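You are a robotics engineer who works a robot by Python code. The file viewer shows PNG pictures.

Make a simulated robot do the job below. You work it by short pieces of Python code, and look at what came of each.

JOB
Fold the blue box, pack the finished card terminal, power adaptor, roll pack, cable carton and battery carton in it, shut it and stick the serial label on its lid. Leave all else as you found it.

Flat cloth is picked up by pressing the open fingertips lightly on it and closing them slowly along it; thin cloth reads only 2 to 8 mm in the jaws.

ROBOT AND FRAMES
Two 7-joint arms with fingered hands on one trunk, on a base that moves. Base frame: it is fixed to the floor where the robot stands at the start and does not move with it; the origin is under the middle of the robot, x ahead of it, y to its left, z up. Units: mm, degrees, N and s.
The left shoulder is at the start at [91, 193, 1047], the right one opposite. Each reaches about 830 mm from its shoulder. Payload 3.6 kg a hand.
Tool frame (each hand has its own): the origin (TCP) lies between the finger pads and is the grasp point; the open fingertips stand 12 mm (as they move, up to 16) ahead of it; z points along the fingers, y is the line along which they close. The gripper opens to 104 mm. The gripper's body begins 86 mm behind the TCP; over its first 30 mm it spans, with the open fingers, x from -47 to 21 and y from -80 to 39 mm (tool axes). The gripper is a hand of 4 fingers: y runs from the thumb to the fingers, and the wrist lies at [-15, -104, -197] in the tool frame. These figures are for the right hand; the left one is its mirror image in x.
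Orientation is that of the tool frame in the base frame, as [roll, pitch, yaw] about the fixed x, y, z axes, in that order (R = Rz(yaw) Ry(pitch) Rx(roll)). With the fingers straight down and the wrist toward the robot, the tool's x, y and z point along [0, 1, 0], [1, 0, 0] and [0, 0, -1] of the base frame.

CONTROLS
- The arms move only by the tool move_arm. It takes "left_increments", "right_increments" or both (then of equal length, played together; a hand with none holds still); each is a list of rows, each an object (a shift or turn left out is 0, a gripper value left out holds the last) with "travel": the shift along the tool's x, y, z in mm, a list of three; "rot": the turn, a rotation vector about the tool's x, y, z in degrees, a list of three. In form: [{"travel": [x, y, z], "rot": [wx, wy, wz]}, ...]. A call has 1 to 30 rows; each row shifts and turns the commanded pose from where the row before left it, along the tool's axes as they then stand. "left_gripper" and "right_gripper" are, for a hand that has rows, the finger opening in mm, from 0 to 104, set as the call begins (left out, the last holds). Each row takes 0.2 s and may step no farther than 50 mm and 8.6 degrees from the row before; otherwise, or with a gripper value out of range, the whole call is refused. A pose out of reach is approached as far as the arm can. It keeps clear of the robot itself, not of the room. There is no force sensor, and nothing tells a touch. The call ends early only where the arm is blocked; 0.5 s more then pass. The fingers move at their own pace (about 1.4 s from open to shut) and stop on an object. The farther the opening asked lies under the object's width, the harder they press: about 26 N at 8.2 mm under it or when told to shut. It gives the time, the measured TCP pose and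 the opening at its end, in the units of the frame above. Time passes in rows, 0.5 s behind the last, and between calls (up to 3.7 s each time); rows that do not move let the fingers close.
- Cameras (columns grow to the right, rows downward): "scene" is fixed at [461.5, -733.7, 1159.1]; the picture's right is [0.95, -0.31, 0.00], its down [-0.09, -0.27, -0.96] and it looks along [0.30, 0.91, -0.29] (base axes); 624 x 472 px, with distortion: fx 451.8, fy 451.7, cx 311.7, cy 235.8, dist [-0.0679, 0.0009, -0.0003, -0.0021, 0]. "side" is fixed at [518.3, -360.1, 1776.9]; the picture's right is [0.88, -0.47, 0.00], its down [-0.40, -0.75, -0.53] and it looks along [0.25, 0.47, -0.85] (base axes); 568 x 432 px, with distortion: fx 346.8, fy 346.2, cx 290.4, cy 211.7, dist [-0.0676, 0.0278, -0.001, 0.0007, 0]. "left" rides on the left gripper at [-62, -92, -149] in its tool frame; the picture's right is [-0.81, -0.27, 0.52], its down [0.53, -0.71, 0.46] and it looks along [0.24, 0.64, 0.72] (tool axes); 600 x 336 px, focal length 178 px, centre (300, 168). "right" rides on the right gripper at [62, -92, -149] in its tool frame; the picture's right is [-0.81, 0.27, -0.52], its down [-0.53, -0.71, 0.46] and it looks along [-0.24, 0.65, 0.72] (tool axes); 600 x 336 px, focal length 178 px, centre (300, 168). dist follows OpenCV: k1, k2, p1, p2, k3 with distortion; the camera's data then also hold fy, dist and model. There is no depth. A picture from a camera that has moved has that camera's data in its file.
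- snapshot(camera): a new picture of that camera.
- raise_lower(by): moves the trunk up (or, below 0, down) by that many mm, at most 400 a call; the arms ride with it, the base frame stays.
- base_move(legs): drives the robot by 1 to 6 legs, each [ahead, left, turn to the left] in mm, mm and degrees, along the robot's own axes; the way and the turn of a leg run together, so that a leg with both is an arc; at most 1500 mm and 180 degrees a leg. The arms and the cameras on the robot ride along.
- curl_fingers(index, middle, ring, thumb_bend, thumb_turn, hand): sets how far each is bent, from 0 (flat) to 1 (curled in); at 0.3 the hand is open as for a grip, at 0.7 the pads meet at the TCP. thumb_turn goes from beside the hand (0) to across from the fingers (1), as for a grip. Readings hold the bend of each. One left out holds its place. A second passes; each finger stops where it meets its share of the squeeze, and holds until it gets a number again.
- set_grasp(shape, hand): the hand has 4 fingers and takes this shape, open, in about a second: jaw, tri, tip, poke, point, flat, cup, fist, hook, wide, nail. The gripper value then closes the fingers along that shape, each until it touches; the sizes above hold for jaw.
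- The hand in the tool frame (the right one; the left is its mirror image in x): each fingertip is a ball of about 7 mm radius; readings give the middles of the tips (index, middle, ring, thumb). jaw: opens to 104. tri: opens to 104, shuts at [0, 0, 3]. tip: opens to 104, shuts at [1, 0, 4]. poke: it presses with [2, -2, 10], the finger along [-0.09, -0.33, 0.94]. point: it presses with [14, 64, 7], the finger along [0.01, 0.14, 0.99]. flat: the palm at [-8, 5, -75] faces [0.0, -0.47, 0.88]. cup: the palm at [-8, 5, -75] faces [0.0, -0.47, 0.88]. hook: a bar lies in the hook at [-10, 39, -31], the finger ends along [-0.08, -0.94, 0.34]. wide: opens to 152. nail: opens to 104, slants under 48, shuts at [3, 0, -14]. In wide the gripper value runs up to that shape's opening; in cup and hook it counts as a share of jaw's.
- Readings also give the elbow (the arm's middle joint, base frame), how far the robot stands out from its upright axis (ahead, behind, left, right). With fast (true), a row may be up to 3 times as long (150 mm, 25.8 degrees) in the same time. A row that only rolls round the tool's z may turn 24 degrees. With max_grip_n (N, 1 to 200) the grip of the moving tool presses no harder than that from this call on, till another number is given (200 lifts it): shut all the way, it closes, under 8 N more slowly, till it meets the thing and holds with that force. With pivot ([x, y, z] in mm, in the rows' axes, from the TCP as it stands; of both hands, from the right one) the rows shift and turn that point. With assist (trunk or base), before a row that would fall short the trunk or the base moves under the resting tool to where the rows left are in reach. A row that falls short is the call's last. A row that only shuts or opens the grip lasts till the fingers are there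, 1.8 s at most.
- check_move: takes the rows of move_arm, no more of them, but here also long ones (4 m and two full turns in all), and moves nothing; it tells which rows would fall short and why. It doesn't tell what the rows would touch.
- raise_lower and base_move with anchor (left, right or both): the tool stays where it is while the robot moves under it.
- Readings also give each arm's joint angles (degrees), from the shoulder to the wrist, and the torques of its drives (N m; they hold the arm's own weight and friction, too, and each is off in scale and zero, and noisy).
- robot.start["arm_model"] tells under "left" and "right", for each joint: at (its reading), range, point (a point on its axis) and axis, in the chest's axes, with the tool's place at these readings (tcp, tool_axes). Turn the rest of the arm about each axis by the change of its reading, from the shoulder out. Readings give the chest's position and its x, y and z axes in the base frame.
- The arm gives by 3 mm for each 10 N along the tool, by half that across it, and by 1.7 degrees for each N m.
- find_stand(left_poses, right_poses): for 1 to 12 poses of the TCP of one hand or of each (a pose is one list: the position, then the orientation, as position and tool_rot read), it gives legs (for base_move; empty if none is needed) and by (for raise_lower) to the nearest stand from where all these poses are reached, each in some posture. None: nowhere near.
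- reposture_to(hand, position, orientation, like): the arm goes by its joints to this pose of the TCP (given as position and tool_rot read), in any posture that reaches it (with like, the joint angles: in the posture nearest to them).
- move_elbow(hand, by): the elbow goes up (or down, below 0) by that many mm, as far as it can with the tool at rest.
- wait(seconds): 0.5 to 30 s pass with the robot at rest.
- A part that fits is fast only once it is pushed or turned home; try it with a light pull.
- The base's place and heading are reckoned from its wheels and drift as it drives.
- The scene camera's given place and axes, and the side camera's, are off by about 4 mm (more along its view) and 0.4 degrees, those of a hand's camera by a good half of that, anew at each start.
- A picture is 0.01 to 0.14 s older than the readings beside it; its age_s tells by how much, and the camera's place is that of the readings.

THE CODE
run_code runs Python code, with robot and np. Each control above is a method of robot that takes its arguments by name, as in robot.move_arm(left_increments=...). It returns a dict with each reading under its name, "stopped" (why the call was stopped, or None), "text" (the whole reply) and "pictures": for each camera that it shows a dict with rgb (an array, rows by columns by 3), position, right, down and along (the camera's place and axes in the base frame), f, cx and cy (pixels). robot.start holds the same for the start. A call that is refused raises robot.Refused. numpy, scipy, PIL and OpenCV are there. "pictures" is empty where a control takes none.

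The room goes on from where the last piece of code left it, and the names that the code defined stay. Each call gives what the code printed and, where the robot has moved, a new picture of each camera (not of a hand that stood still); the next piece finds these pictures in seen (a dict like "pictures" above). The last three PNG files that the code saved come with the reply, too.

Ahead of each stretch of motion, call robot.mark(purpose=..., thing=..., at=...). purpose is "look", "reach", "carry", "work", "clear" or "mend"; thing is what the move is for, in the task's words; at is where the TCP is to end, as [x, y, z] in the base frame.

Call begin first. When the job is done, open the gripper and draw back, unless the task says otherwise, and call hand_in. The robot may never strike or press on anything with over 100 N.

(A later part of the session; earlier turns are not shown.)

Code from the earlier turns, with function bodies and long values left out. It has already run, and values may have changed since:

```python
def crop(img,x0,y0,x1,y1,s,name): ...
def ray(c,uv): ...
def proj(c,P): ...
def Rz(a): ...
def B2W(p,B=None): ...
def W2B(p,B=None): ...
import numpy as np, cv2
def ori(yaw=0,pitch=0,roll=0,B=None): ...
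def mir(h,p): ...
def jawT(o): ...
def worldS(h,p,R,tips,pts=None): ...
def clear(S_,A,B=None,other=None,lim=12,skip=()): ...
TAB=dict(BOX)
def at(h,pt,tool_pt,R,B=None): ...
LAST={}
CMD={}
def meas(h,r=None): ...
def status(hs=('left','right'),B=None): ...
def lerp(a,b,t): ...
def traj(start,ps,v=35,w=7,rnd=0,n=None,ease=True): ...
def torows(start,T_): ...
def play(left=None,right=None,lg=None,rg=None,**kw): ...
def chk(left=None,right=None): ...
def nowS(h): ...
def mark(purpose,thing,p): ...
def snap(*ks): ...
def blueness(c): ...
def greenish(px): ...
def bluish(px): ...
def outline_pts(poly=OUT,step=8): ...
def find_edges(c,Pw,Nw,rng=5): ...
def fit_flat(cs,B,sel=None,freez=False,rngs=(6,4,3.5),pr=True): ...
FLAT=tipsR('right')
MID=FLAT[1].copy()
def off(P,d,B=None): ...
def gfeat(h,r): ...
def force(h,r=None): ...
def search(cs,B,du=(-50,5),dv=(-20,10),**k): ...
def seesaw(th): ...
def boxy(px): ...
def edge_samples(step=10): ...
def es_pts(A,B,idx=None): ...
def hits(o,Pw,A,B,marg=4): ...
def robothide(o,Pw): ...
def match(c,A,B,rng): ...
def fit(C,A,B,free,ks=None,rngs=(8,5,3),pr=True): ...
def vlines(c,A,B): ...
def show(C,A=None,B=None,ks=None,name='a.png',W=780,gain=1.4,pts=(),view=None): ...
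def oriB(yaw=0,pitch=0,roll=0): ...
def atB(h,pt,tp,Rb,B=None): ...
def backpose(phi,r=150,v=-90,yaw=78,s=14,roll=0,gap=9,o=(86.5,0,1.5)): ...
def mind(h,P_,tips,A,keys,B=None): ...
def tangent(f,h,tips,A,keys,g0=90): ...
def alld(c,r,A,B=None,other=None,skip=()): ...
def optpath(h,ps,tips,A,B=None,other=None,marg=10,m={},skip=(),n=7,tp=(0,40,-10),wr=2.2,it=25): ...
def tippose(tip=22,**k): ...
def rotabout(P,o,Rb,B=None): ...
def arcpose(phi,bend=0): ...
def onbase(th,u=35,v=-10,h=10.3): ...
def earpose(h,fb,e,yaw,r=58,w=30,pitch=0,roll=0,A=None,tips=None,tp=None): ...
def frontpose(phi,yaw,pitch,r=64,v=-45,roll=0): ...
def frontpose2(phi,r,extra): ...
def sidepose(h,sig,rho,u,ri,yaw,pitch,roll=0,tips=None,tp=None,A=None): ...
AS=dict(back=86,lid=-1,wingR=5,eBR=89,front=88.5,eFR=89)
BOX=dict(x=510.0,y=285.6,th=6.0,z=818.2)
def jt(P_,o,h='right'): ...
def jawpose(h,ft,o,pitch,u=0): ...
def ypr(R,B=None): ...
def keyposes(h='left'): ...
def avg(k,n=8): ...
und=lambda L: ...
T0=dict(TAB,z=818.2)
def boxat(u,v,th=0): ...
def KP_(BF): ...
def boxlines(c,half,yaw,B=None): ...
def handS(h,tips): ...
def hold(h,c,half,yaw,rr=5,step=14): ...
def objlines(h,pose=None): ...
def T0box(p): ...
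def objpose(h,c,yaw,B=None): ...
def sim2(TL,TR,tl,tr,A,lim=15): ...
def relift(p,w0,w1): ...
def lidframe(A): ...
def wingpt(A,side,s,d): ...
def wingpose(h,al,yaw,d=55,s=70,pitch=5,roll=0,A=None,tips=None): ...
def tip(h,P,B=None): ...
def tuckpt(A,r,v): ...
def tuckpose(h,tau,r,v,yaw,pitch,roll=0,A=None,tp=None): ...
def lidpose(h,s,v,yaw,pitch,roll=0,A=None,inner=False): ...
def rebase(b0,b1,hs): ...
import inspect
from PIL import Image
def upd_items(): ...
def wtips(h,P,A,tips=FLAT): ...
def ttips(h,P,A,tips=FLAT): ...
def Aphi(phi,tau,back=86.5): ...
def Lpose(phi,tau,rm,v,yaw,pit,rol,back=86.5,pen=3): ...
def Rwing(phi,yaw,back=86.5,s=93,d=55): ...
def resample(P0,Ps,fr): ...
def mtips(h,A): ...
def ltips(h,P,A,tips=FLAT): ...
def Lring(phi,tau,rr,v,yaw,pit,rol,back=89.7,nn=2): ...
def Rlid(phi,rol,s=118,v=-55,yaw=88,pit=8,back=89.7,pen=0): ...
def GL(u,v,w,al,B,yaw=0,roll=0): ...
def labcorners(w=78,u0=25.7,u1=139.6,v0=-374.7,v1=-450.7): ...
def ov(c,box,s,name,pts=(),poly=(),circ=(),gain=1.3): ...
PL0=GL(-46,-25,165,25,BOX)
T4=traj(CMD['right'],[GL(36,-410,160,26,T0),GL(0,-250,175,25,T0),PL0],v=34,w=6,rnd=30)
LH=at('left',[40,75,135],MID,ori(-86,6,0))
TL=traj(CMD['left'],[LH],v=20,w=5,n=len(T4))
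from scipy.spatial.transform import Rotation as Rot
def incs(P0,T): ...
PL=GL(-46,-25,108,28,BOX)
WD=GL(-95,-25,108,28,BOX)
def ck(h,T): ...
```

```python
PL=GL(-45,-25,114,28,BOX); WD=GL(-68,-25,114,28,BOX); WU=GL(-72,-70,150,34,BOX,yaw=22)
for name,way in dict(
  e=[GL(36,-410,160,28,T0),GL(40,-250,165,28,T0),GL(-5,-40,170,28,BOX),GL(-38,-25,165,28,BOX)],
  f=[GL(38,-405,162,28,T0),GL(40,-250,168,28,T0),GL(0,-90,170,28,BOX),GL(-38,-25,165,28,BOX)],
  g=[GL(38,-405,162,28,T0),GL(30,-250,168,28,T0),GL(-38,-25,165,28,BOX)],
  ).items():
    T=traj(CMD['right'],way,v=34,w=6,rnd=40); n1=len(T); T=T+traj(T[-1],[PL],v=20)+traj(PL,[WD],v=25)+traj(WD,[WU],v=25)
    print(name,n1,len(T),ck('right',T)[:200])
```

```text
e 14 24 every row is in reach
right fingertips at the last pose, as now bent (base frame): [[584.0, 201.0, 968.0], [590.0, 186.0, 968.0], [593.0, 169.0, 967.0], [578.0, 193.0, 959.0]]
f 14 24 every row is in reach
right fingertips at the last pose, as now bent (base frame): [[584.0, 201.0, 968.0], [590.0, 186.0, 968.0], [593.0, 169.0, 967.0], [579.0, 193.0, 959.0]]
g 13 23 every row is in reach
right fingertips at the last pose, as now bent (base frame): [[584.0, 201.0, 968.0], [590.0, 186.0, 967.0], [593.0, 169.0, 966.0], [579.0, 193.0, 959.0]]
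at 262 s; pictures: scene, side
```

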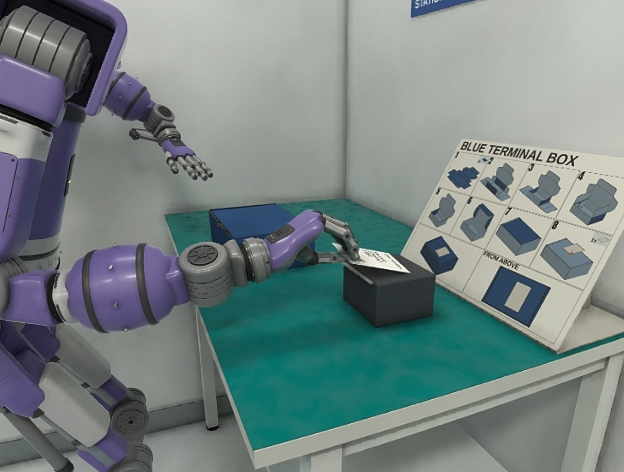

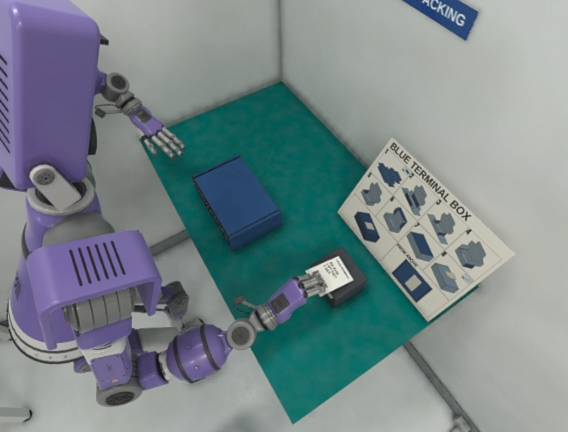

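```python
P1=GL(39,-405,165,28,T0)
T=traj(CMD['right'],[P1],v=14,w=5); print(len(T))
mark('carry','serial label',PL)
r=play(right=T); print(r['stopped']); status(('right',),B=T0)
C=snap('scene','side','right')
crop(C['scene']['rgb'],295,170,445,300,8,'/tmp/c1.png')
crop(C['right']['rgb'],180,120,380,300,6,'/tmp/c2.png')
crop(C['side']['rgb'],280,235,380,315,10,'/tmp/c3.png')
```

```text
5
None
right tcp [  37.1 -401.5  161.5] meas-cmd [-1.9  3.5 -3.5] rot [0.2 0.3 0.2] jaw open 0.1 bend [0.7, 0.71, 0.72, 0.69, 1.0]
   tips [[43.1, -396.7, 163.9], [40.8, -412.2, 162.4], [37.3, -429.1, 161.7], [35.1, -401.8, 154.3]] tool [[4.8, 5.0, 4.2], [-10.7, 2.6, 2.8], [-27.6, 0.3, 0.0], [-0.3, -7.3, 1.7]]
   q [  -5   20    8  128  128    6 -107] tq [1.47, 2.99, 3.29, 4.74, -0.19, -0.55, -0.04] elbow [-475.5 -436.2  133.9]
t 263.3 chest [-380.1 -135.2  413.4] bow 22.7 base [248.1, 137.3, 3.9]
at 263 s; pictures: scene, right, side, c1.png, c2.png, c3.png
```

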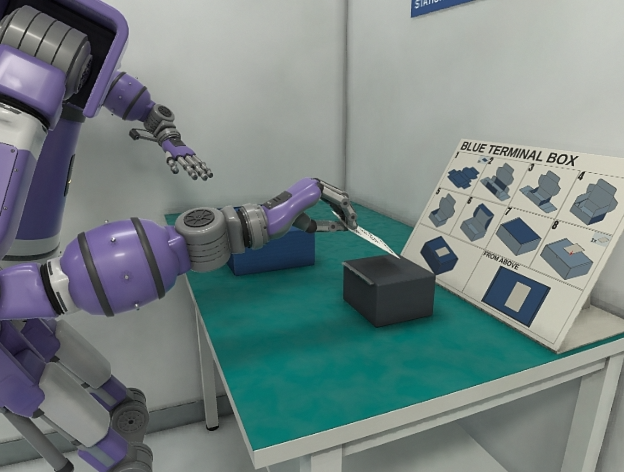

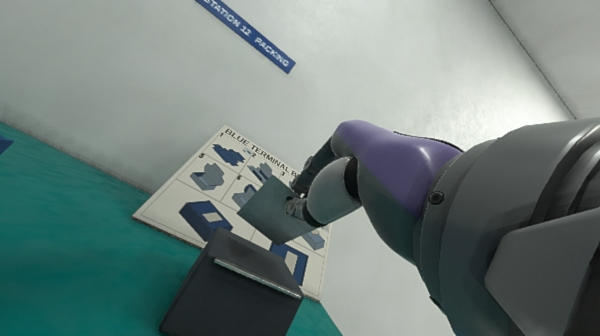

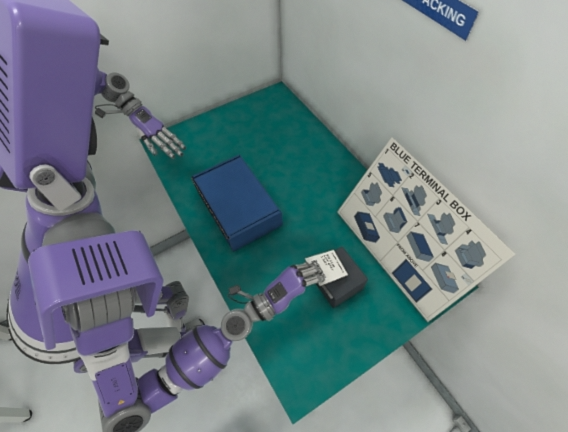

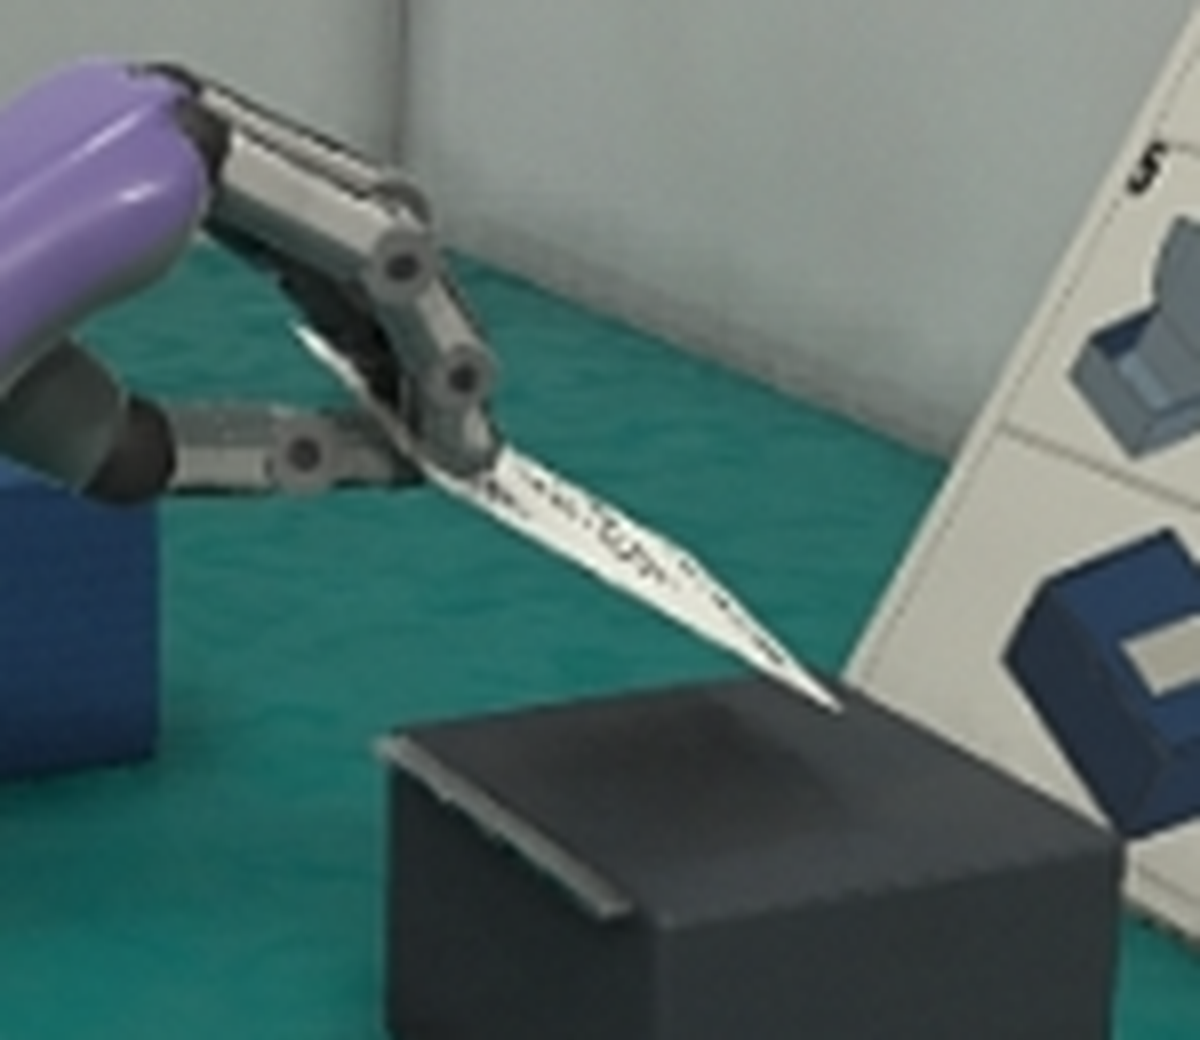

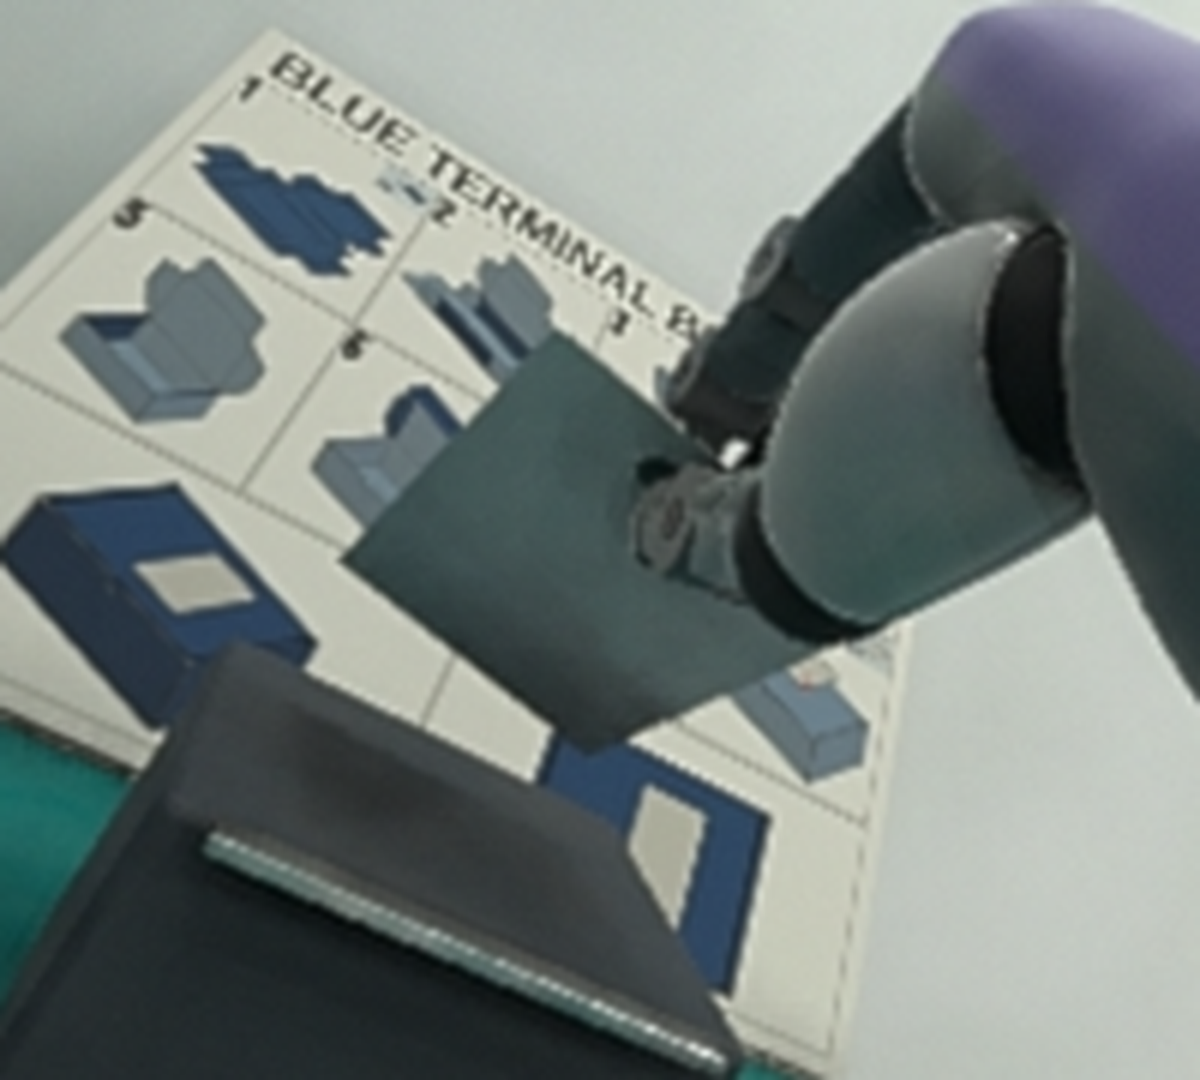

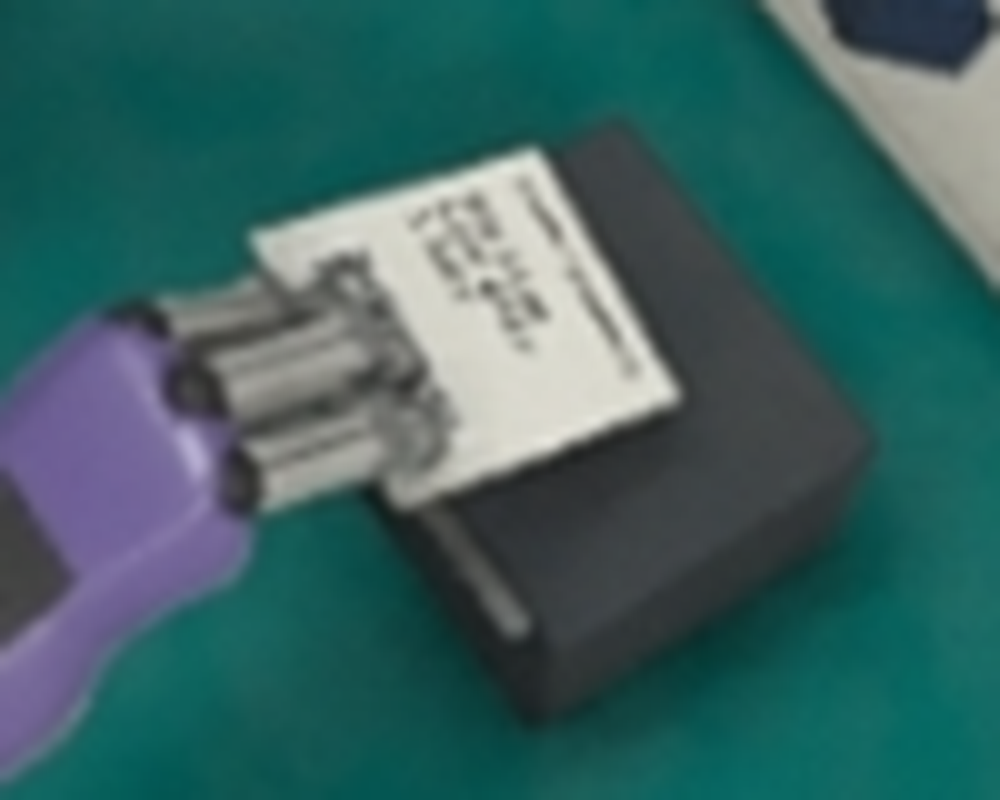

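```python
from scipy.optimize import least_squares
LC=np.array([[-57,38,0],[57,38,0],[57,-38,0],[-57,-38,0.]])  # near-left, far-left, far-right, near-right
def px(x,y,x0,y0,s): return np.array([x0+x/s-0.5,y0+y/s-0.5])
def labfit(C,obs,x0,B):
    def pts(x): return [B2W(x[:3]+Rot.from_euler('ZYX',x[3:],degrees=True).apply(c),B) for c in LC]
    def f(x):
        P=pts(x); return np.concatenate([np.array(proj(C[k],P[i])).ravel()[:2]-q for k,i,q in obs])
    s=least_squares(f,x0); print('centre',s.x[:3].round(1),'yaw,pitch,roll',s.x[3:].round(1),'rms %.2f'%np.sqrt(np.mean(s.fun**2)))
    P=pts(s.x); print(np.round([W2B(p,B) for p in P],1)); return s.x,P
obs=[('scene',0,px(293,322,295,170,8)),('scene',1,px(680,543,295,170,8)),('scene',2,px(842,713,295,170,8)),
     ('right',0,px(557,327,180,120,6)),('right',1,px(342,562,180,120,6)),('right',2,px(590,757,180,120,6)),
     ('side',0,px(246,234,280,235,10)),('side',1,px(537,145,280,235,10)),('side',2,px(684,402,280,235,10)),('side',3,px(402,513,280,235,10))]
x,P=labfit(C,obs,[80,-400,130,0,35,5],T0)
p,R=meas('right',LAST) if len(inspect.signature(meas).parameters)>1 else meas('right')
LT=np.array([R.T@(q-p) for q in P]); print(LT.round(1))
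```

```text
centre [  76.2 -400.6  135.2] yaw,pitch,roll [ 1.2 32.  10.9] rms 0.57
[[  30.9 -364.2  171.5]
 [ 127.6 -362.2  111.1]
 [ 121.5 -437.    98.9]
 [  24.8 -438.9  159.3]]
[[ 37.3   5.8 -10. ]
 [ 38.8  -1.5 103.8]
 [-36.  -15.1 103.8]
 [-37.4  -7.7  -9.9]]
at 263 s; pictures: none, as the robot has not moved
```

```python
import cv2
cs=avg('scene',12)
def und(c,q):
    d=np.array(ray(c,*q) if len(inspect.signature(ray).parameters)==3 else ray(c,q)); d=d[-1] if d.ndim==2 else d
    return [d@c['right']/(d@c['along']),d@c['down']/(d@c['along'])]
src=[px(*q,320,135,4) for q in[(722,523),(922,610),(838,769),(646,662)]]
H=cv2.getPerspectiveTransform(np.float32(src),np.float32([[60,60],[60+268*3,60],[60+268*3,60+176*3],[60,60+176*3]]))
im=cv2.warpPerspective(cs['rgb'].astype('uint8'),H,(268*3+120,176*3+120),flags=cv2.INTER_CUBIC); Image.fromarray(im).save('/tmp/c1.png')
g=im.astype(float).mean(2); sub=g[90:-90,120:-120]>120; ys,xs=np.nonzero(sub); print('label v',134-(xs.mean()+120-60)/3,'u',88-(ys.mean()+90-60)/3,'size',(xs.max()-xs.min())/3,(ys.max()-ys.min())/3)
crop(cs['rgb'],410,195,624,335,6,'/tmp/c2.png')
```

```text
label v -21.035398190867454 u -1.5760504890685496 size 75.33333333333333 114.0
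at 263 s; pictures: c1.png, c2.png
```

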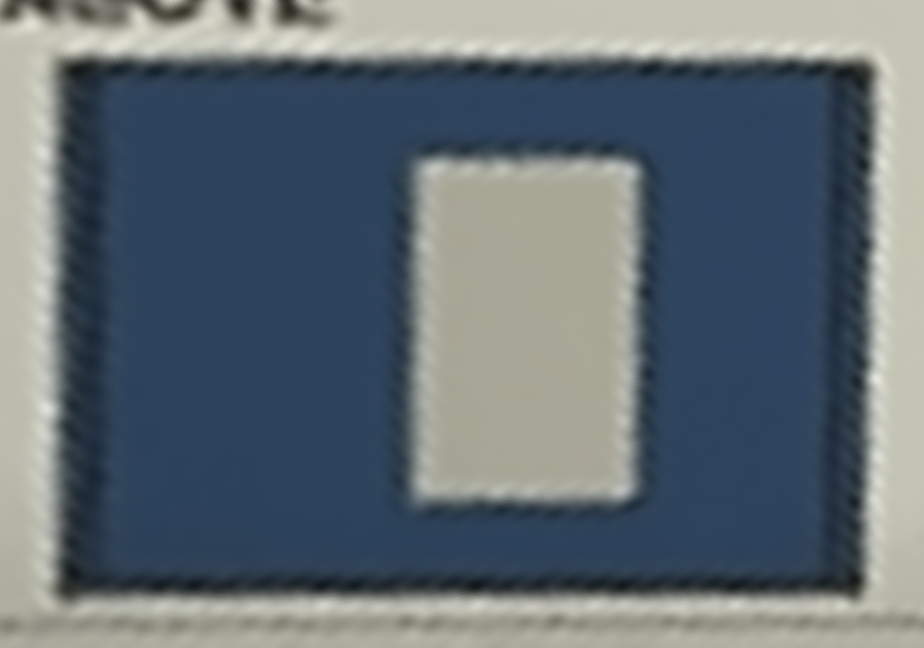

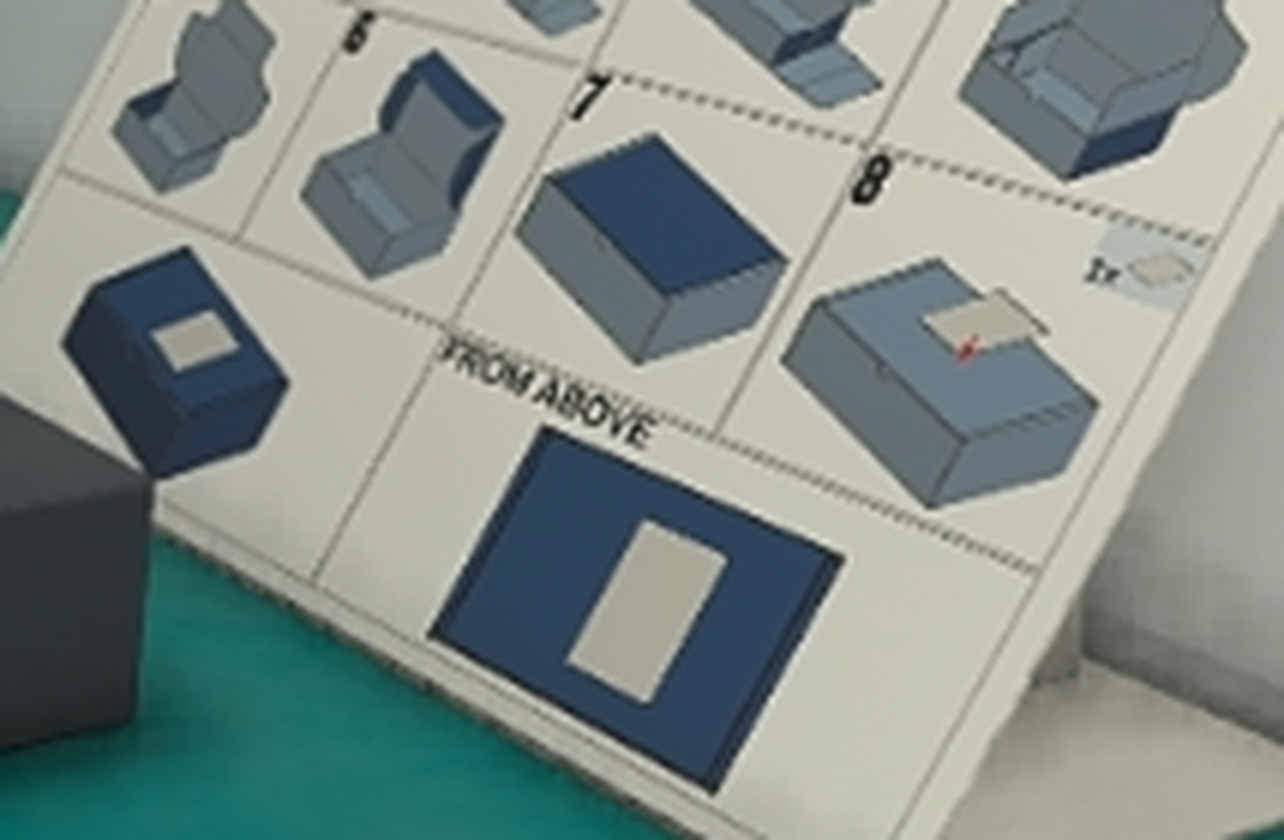

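```python
ex=(LT[1]+LT[2]-LT[0]-LT[3]); ex/=np.linalg.norm(ex); ey=(LT[0]+LT[1]-LT[2]-LT[3]); ey/=np.linalg.norm(ey); RL=np.c_[ex,ey,np.cross(ex,ey)]
FAR=(LT[1]+LT[2])/2
def labpose(far,pitch,yaw=0,roll=0):
    Rw=Rz(BOX['th'])@Rot.from_euler('ZYX',[yaw,pitch,roll],degrees=True).as_matrix(); R=Rw@RL.T
    return B2W(far)-R@FAR,R
OFFR=np.array([-1.8,3.3,-2.8])
HV=off(labpose([55.5,-21,99],31),-OFFR); print(W2B(HV[0]).round(1),ypr(HV[1]))
LD=off(labpose([55.5,-21,83],31),-OFFR)
RH=HV[1]
PL=(B2W(np.array([-44.5,W2B(LD[0])[1],112])-[OFFR[0],0,OFFR[2]]),RH); WD=off(PL,[-24,0,0]); WU=GL(-72,-70,150,34,BOX,yaw=22)
mid=lerp(GL(40,-250,172,28,T0),(GL(40,-250,172,28,T0)[0],RH),0.5)
T=traj(CMD['right'],[mid,(B2W([0,-90,170]),RH),HV],v=34,w=6,rnd=40); n1=len(T)
TT=T+traj(T[-1],[LD,PL],v=20)+traj(PL,[WD],v=25)+traj(WD,[WU],v=25)
print(n1,len(TT),ck('right',TT)[:200])
for P in T[4:]: print(W2B(P[0]).round(),np.round([W2B(P[0]+P[1]@c)[2] for c in LT]))
LH=at('left',[42,62,118],MID,ori(-86,2,0))
TL=traj(CMD['left'],[LH],v=20,w=5,n=len(T))
print(ck('left',TL)[:100])
for P,Q in list(zip(TL,T))[-4:]: print(clear(worldS('left',*P,FLAT),AS,None,worldS('right',*Q,jawT(0)),40))
```

```text
[-31.1 -24.1 156.8] [ 5. 62. -9.]
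12 22 every row is in reach
right fingertips at the last pose, as now bent (base frame): [[585.0, 201.0, 969.0], [590.0, 186.0, 968.0], [594.0, 169.0, 967.0], [580.0, 193.0, 960.0]]
[  44. -221.  171.] [178. 119. 113. 172.]
[  37. -188.  172.] [178. 118. 114. 173.]
[  25. -157.  171.] [176. 117. 114. 173.]
[  13. -126.  171.] [175. 116. 115. 173.]
[  1. -95. 169.] [173. 114. 113. 172.]
[-12. -64. 165.] [168. 110. 110. 168.]
[-26. -34. 159.] [163. 104. 104. 163.]
[-31. -24. 157.] [161. 102. 102. 161.]
every row is in reach
left fingertips at the last pose, as now bent (base frame): [[664.0, 341.0, 93
lid/middle3:37
lid/middle3:33
lid/middle3:29
lid/middle3:28 back/ring3:39
at 263 s; pictures: scene, side
```

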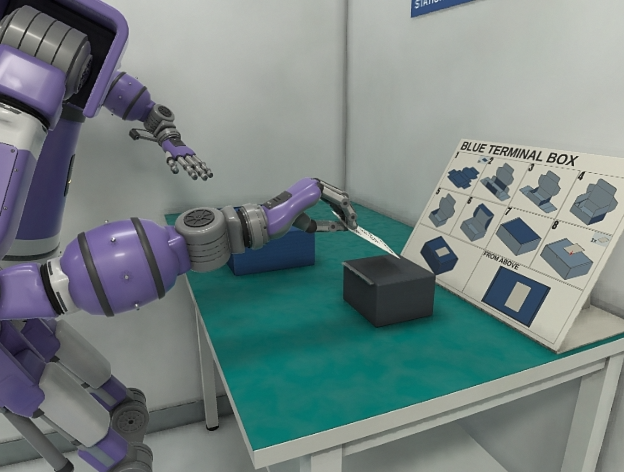

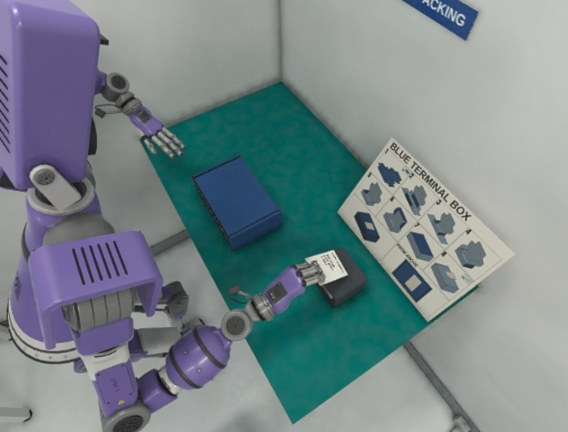

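```python
mark('carry','serial label',PL)
r=play(left=TL,right=T); print(r['stopped']); status()
C=snap('scene','side','left','right')
p,R=meas('right',LAST) if len(inspect.signature(meas).parameters)>1 else meas('right')
PP=[p+R@c for c in LT]; print(np.round([W2B(q) for q in PP],1))
res=fit(C,AS,BOX,['x','y','th','back','lid'])
ov(C['scene'],(195,140,335,280),7,'/tmp/c1.png',pts=PP,gain=1.1)
ov(C['side'],(180,135,300,255),8,'/tmp/c2.png',pts=PP,gain=1.0)
ov(C['right'],(150,100,400,336),4,'/tmp/c3.png',pts=PP,gain=1.3)
```

```text
None
left tcp [ 23.5 167.7  93.8] meas-cmd [-0.9  1.3 -1.7] rot [-0.1  0.3  0.1] flat open 0.0 bend [0.0, 0.0, 0.0, 0.7, 0.0]
   tips [[18.1, 71.8, 121.5], [41.6, 62.9, 116.1], [63.1, 73.7, 120.8], [-12.0, 108.9, 143.3]] tool [[12.3, 96.3, -24.1], [-10.5, 106.6, -18.5], [-32.7, 97.6, -23.6], [39.8, 57.9, -47.2]]
   q [ 71  68 -58  95 112 -68 -71] tq [11.41, 6.27, 8.01, 1.23, 0.93, 0.3, 0.26] elbow [-246.7  337.5  324.5]
right tcp [-33.7 -23.  155.3] meas-cmd [-2.6  1.1 -1.5] rot [ 0.3  0.1 -0. ] jaw open 0.1 bend [0.71, 0.71, 0.72, 0.69, 1.0]
   tips [[-29.8, -16.5, 156.6], [-29.0, -33.9, 157.6], [-31.1, -49.6, 160.1], [-35.5, -24.5, 148.2]] tool [[5.9, 4.0, 2.9], [-11.5, 2.3, 3.1], [-27.2, 0.8, 0.1], [-0.3, -7.3, 1.7]]
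   q [  13    6  -62  118   86   53 -114] tq [0.64, -4.98, 0.23, 4.67, -0.91, -0.49, 0.03] elbow [-402.5 -336.4   95.1]
t 266.1 chest [-380.2 -135.2  413.6] bow 22.6 base [248.1, 137.3, 3.9]
[[-43.   14.8 159.3]
 [ 54.6  15.1 100.4]
 [ 54.6 -60.9  99.9]
 [-43.  -61.2 158.8]]
x=652.1(0.2) y=266.9(0.2) th=3.9(0.1) back=90.3(0.3) lid=90.6(0.4) n [428, 321, 232, 185] med 0.83
at 266 s; pictures: scene, right, left, side, c1.png, c2.png, c3.png
```

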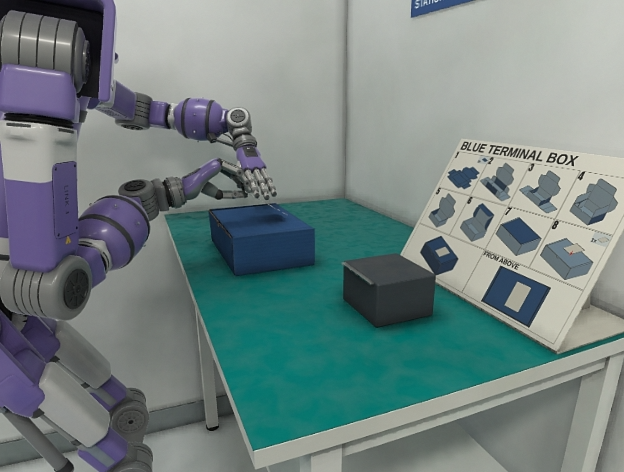

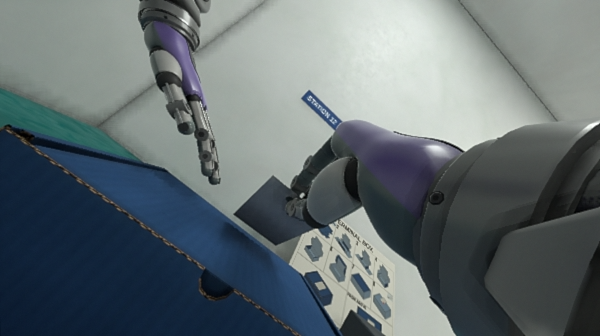

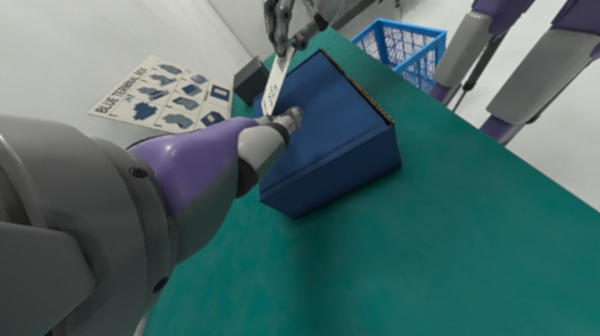

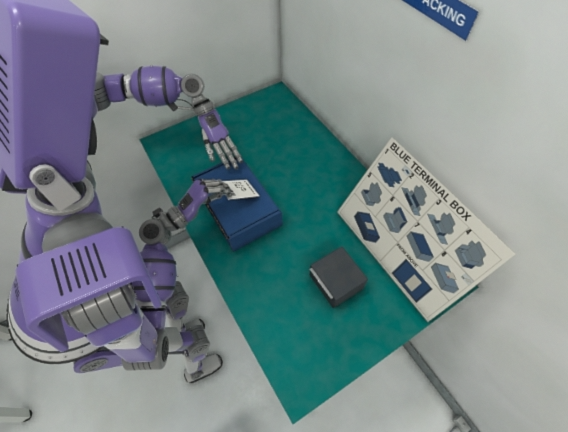

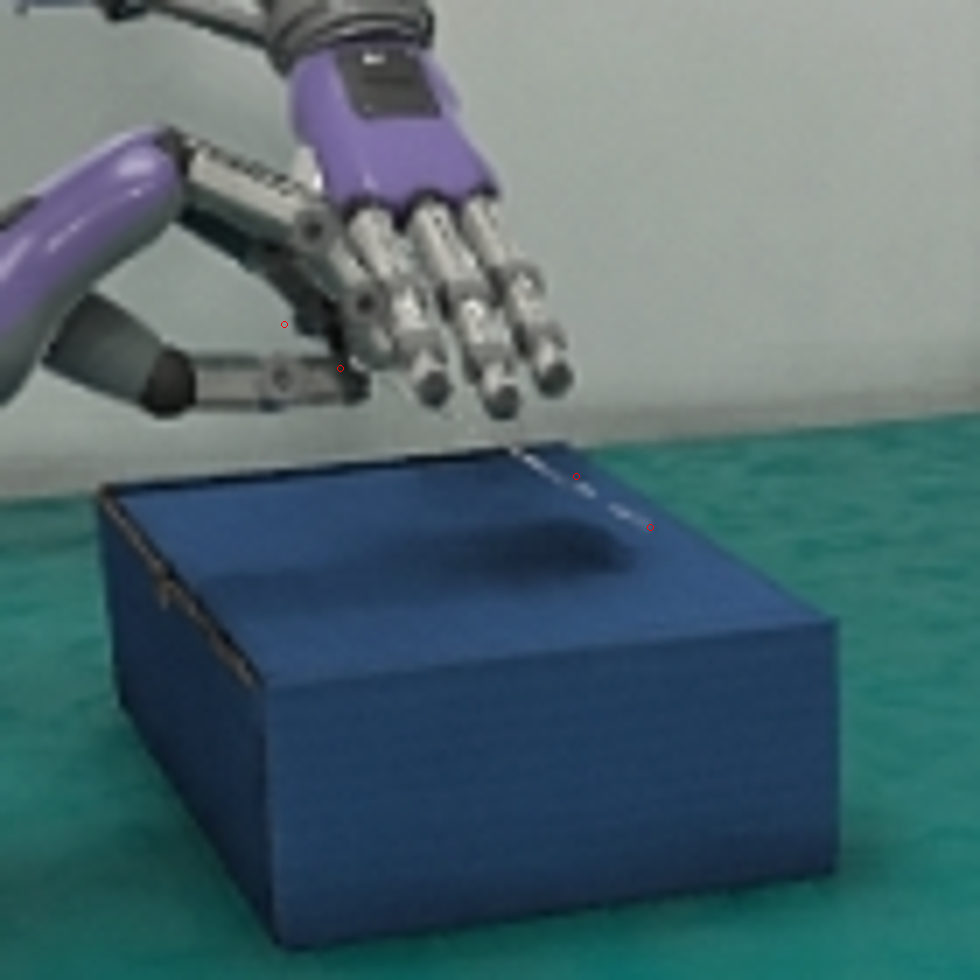

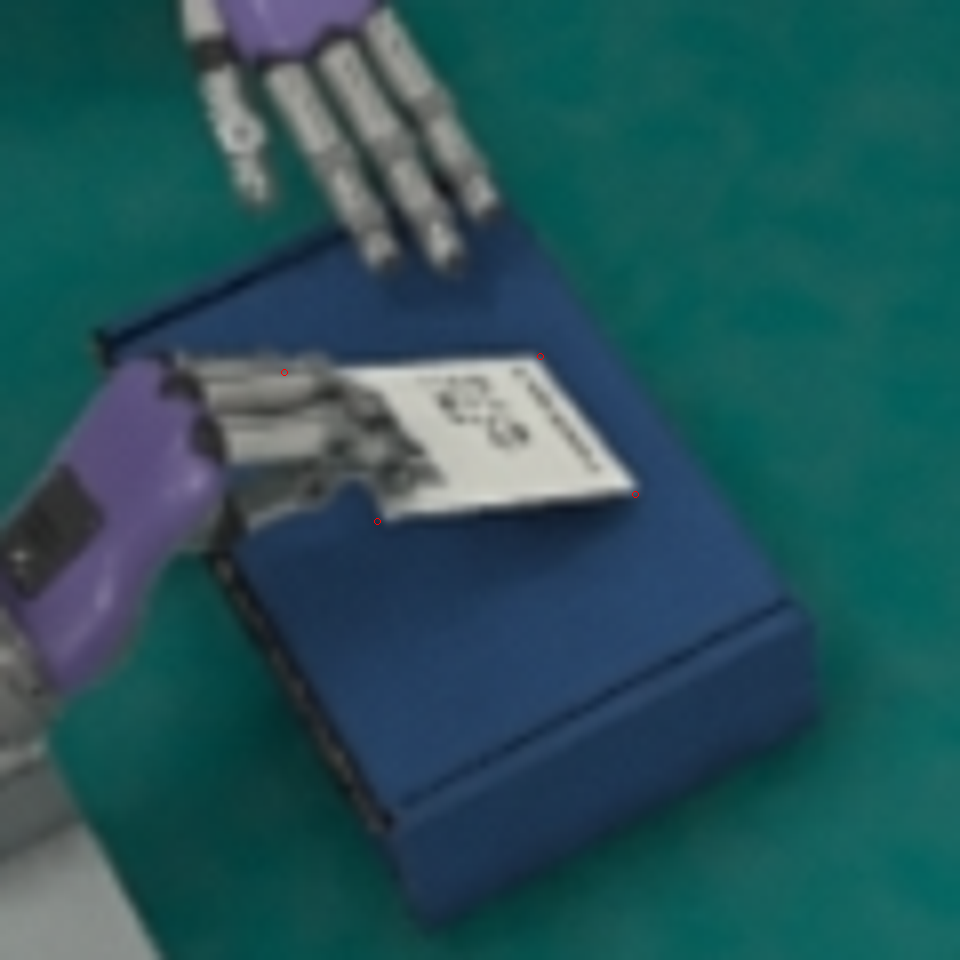

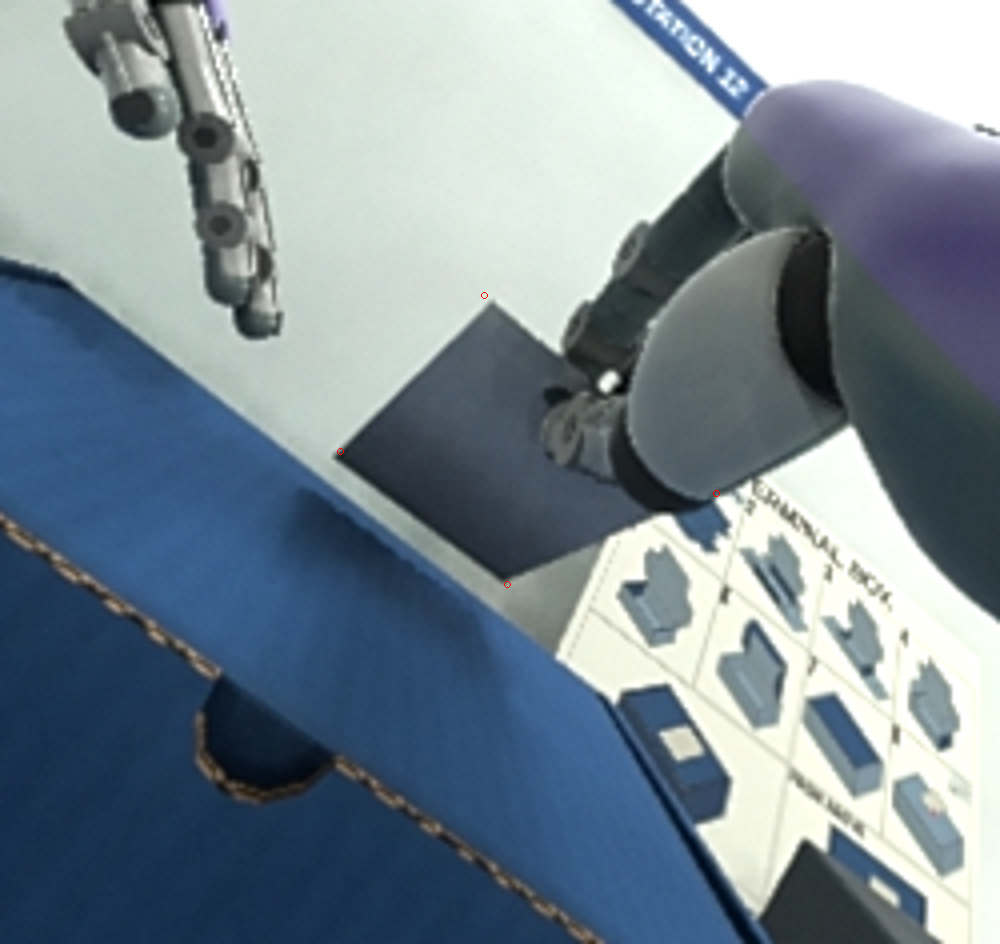

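```python
BOX.update({k:float(res[1][k]) for k in('x','y','th')}); upd_items(); AS.update(back=90,lid=90.8)
p,R=meas('right',LAST) if len(inspect.signature(meas).parameters)>1 else meas('right')
far=W2B(p+R@FAR); tc=W2B(p); print('far',far.round(1),'tcp',tc.round(1))
d=np.array([55.5,-21,83.0])-far; Lr=np.hypot(far[0]-tc[0],far[2]-tc[2]); a0=np.degrees(np.arctan2(tc[2]-far[2],far[0]-tc[0])); print(d.round(1),Lr,a0)
LD=off(CMD['right'],d)
arc=[off(LD,[Lr*(np.cos(np.radians(a0))-np.cos(np.radians(a)))*0.9,0,Lr*(np.sin(np.radians(a))-np.sin(np.radians(a0)))]) for a in(27,21.5,16.5)]
TR=traj(CMD['right'],[LD]+arc,v=7,w=5); print(len(TR),W2B(TR[-1][0]).round(1))
RLp=ori(-86,2,-4)
LA=at('left',[44,-19,112],MID,RLp); LP=at('left',[44,-21,92.5],MID,RLp)
print([W2B(LP[0]+LP[1]@mir('left',f)).round(1) for f in FLAT])
TL=traj(CMD['left'],[LA],v=14,w=5,n=len(TR)); TL+=traj(LA,[LP],v=6,w=5); TR+=[TR[-1]]*(len(TL)-len(TR)); print(len(TL))
for P,Q in list(zip(TL,TR))[::2]: print(clear(worldS('left',*P,FLAT),AS,None,worldS('right',*Q,jawT(0)),25),'|',clear(worldS('right',*Q,jawT(0)),AS,None,None,15))
print(ck('right',TR)[:60],ck('left',TL)[:60])
```

```text
far [ 53.5 -23.2 100.1] tcp [-34.8 -23.3 155.3]
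[  2.    2.2 -17.1] 104.13299615289897 31.994127320677666
8 [-40.6 -22.2 114.1]
[array([21.9, -9.9, 97.1]), array([ 44. , -21. ,  92.5]), array([ 66. , -11.5,  95.8]), array([ -8.6,  25.9, 122.3])]
13
 | 
 | 
lid/middle3:24 | 
lid/middle3:22 | lid/thumb2:13 front/thumb1:13
lid/middle3:19 other:index2/thumb3:24 | lid/thumb2:11 front/thumb1:11 tuck/thumb2:13
lid/middle3:9 back/ring3:20 other:index2/thumb3:24 | lid/thumb2:11 front/thumb1:11 tuck/thumb2:13
lid/middle3:2 back/ring3:16 other:index3/thumb3:23 cable/middle3:24 | lid/thumb2:11 front/thumb1:11 tuck/thumb2:13
every row is in reach
right fingertips at the last pose, as  every row is in reach
left fingertips at the last pose, as n
at 266 s; pictures: scene, side
```

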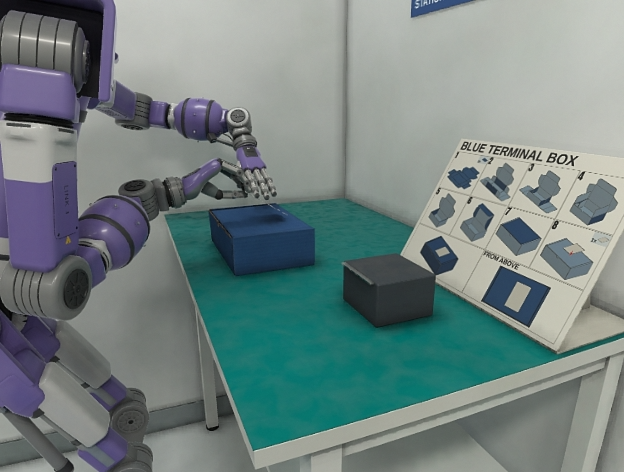

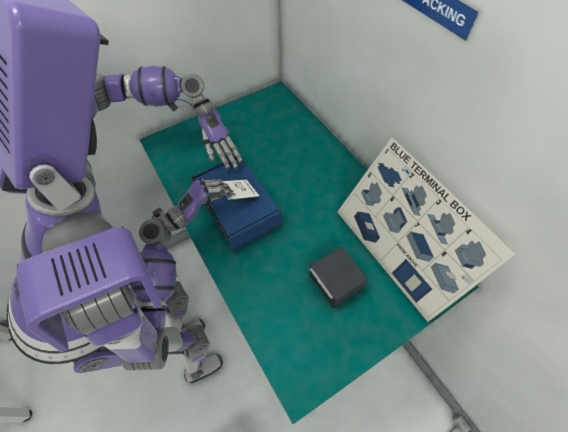

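```python
LA=at('left',[44,-19,108],MID,RLp)
TR=traj(CMD['right'],[LD]+arc,v=7,w=5); TL=traj(CMD['left'],[at('left',[44,5,118],MID,RLp),LA],v=14,w=5,rnd=10,n=len(TR))
mark('carry','serial label',TR[-1])
r=play(left=TL,right=TR); print(r['stopped']); status()
C=snap('scene','side','left','right')
tgt=[B2W([u,v,83]) for u,v in[(-58.5,17),(55.5,17),(55.5,-59),(-58.5,-59)]]
ov(C['scene'],(195,150,335,280),7,'/tmp/c1.png',poly=[tgt],gain=1.1)
ov(C['side'],(180,135,300,255),8,'/tmp/c2.png',poly=[tgt],gain=1.0)
ov(C['right'],(150,100,400,336),4,'/tmp/c3.png',pts=tgt,gain=1.3)
```

```text
None
left tcp [24.  87.5 84.1] meas-cmd [-0.9  2.2 -2.2] rot [ 0.1 -0.1  0.1] flat open 0.0 bend [0.0, 0.0, 0.0, 0.7, 0.0]
   tips [[20.4, -8.4, 112.2], [43.4, -17.3, 105.4], [65.2, -6.6, 108.6], [-8.3, 28.8, 135.8]] tool [[12.3, 96.3, -24.1], [-10.5, 106.6, -18.5], [-32.7, 97.6, -23.6], [39.8, 57.9, -47.2]]
   q [ 74  59 -63  98 105 -66 -58] tq [12.29, 5.26, 7.8, 2.39, 0.8, 0.49, 0.35] elbow [-209.8  311.6  302.2]
right tcp [-43.6 -17.6 113.3] meas-cmd [-2.9  4.6 -0.8] rot [ 0.3  0.2 -0. ] jaw open 0.1 bend [0.7, 0.71, 0.72, 0.69, 1.0]
   tips [[-38.1, -10.7, 114.3], [-37.9, -27.4, 116.0], [-41.9, -45.9, 117.4], [-44.6, -19.3, 105.4]] tool [[6.2, 4.6, 4.4], [-10.5, 3.2, 3.8], [-28.6, -0.5, -0.4], [-0.4, -7.7, 2.7]]
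   q [  13    7  -63  110   80   56 -104] tq [0.48, -4.93, 0.33, 4.66, -0.81, -0.28, -0.01] elbow [-399.2 -343.2   94.7]
t 268.1 chest [-380.  -135.1  412.9] bow 22.7 base [248.1, 137.3, 3.9]
at 268 s; pictures: scene, right, left, side, c1.png, c2.png, c3.png
```

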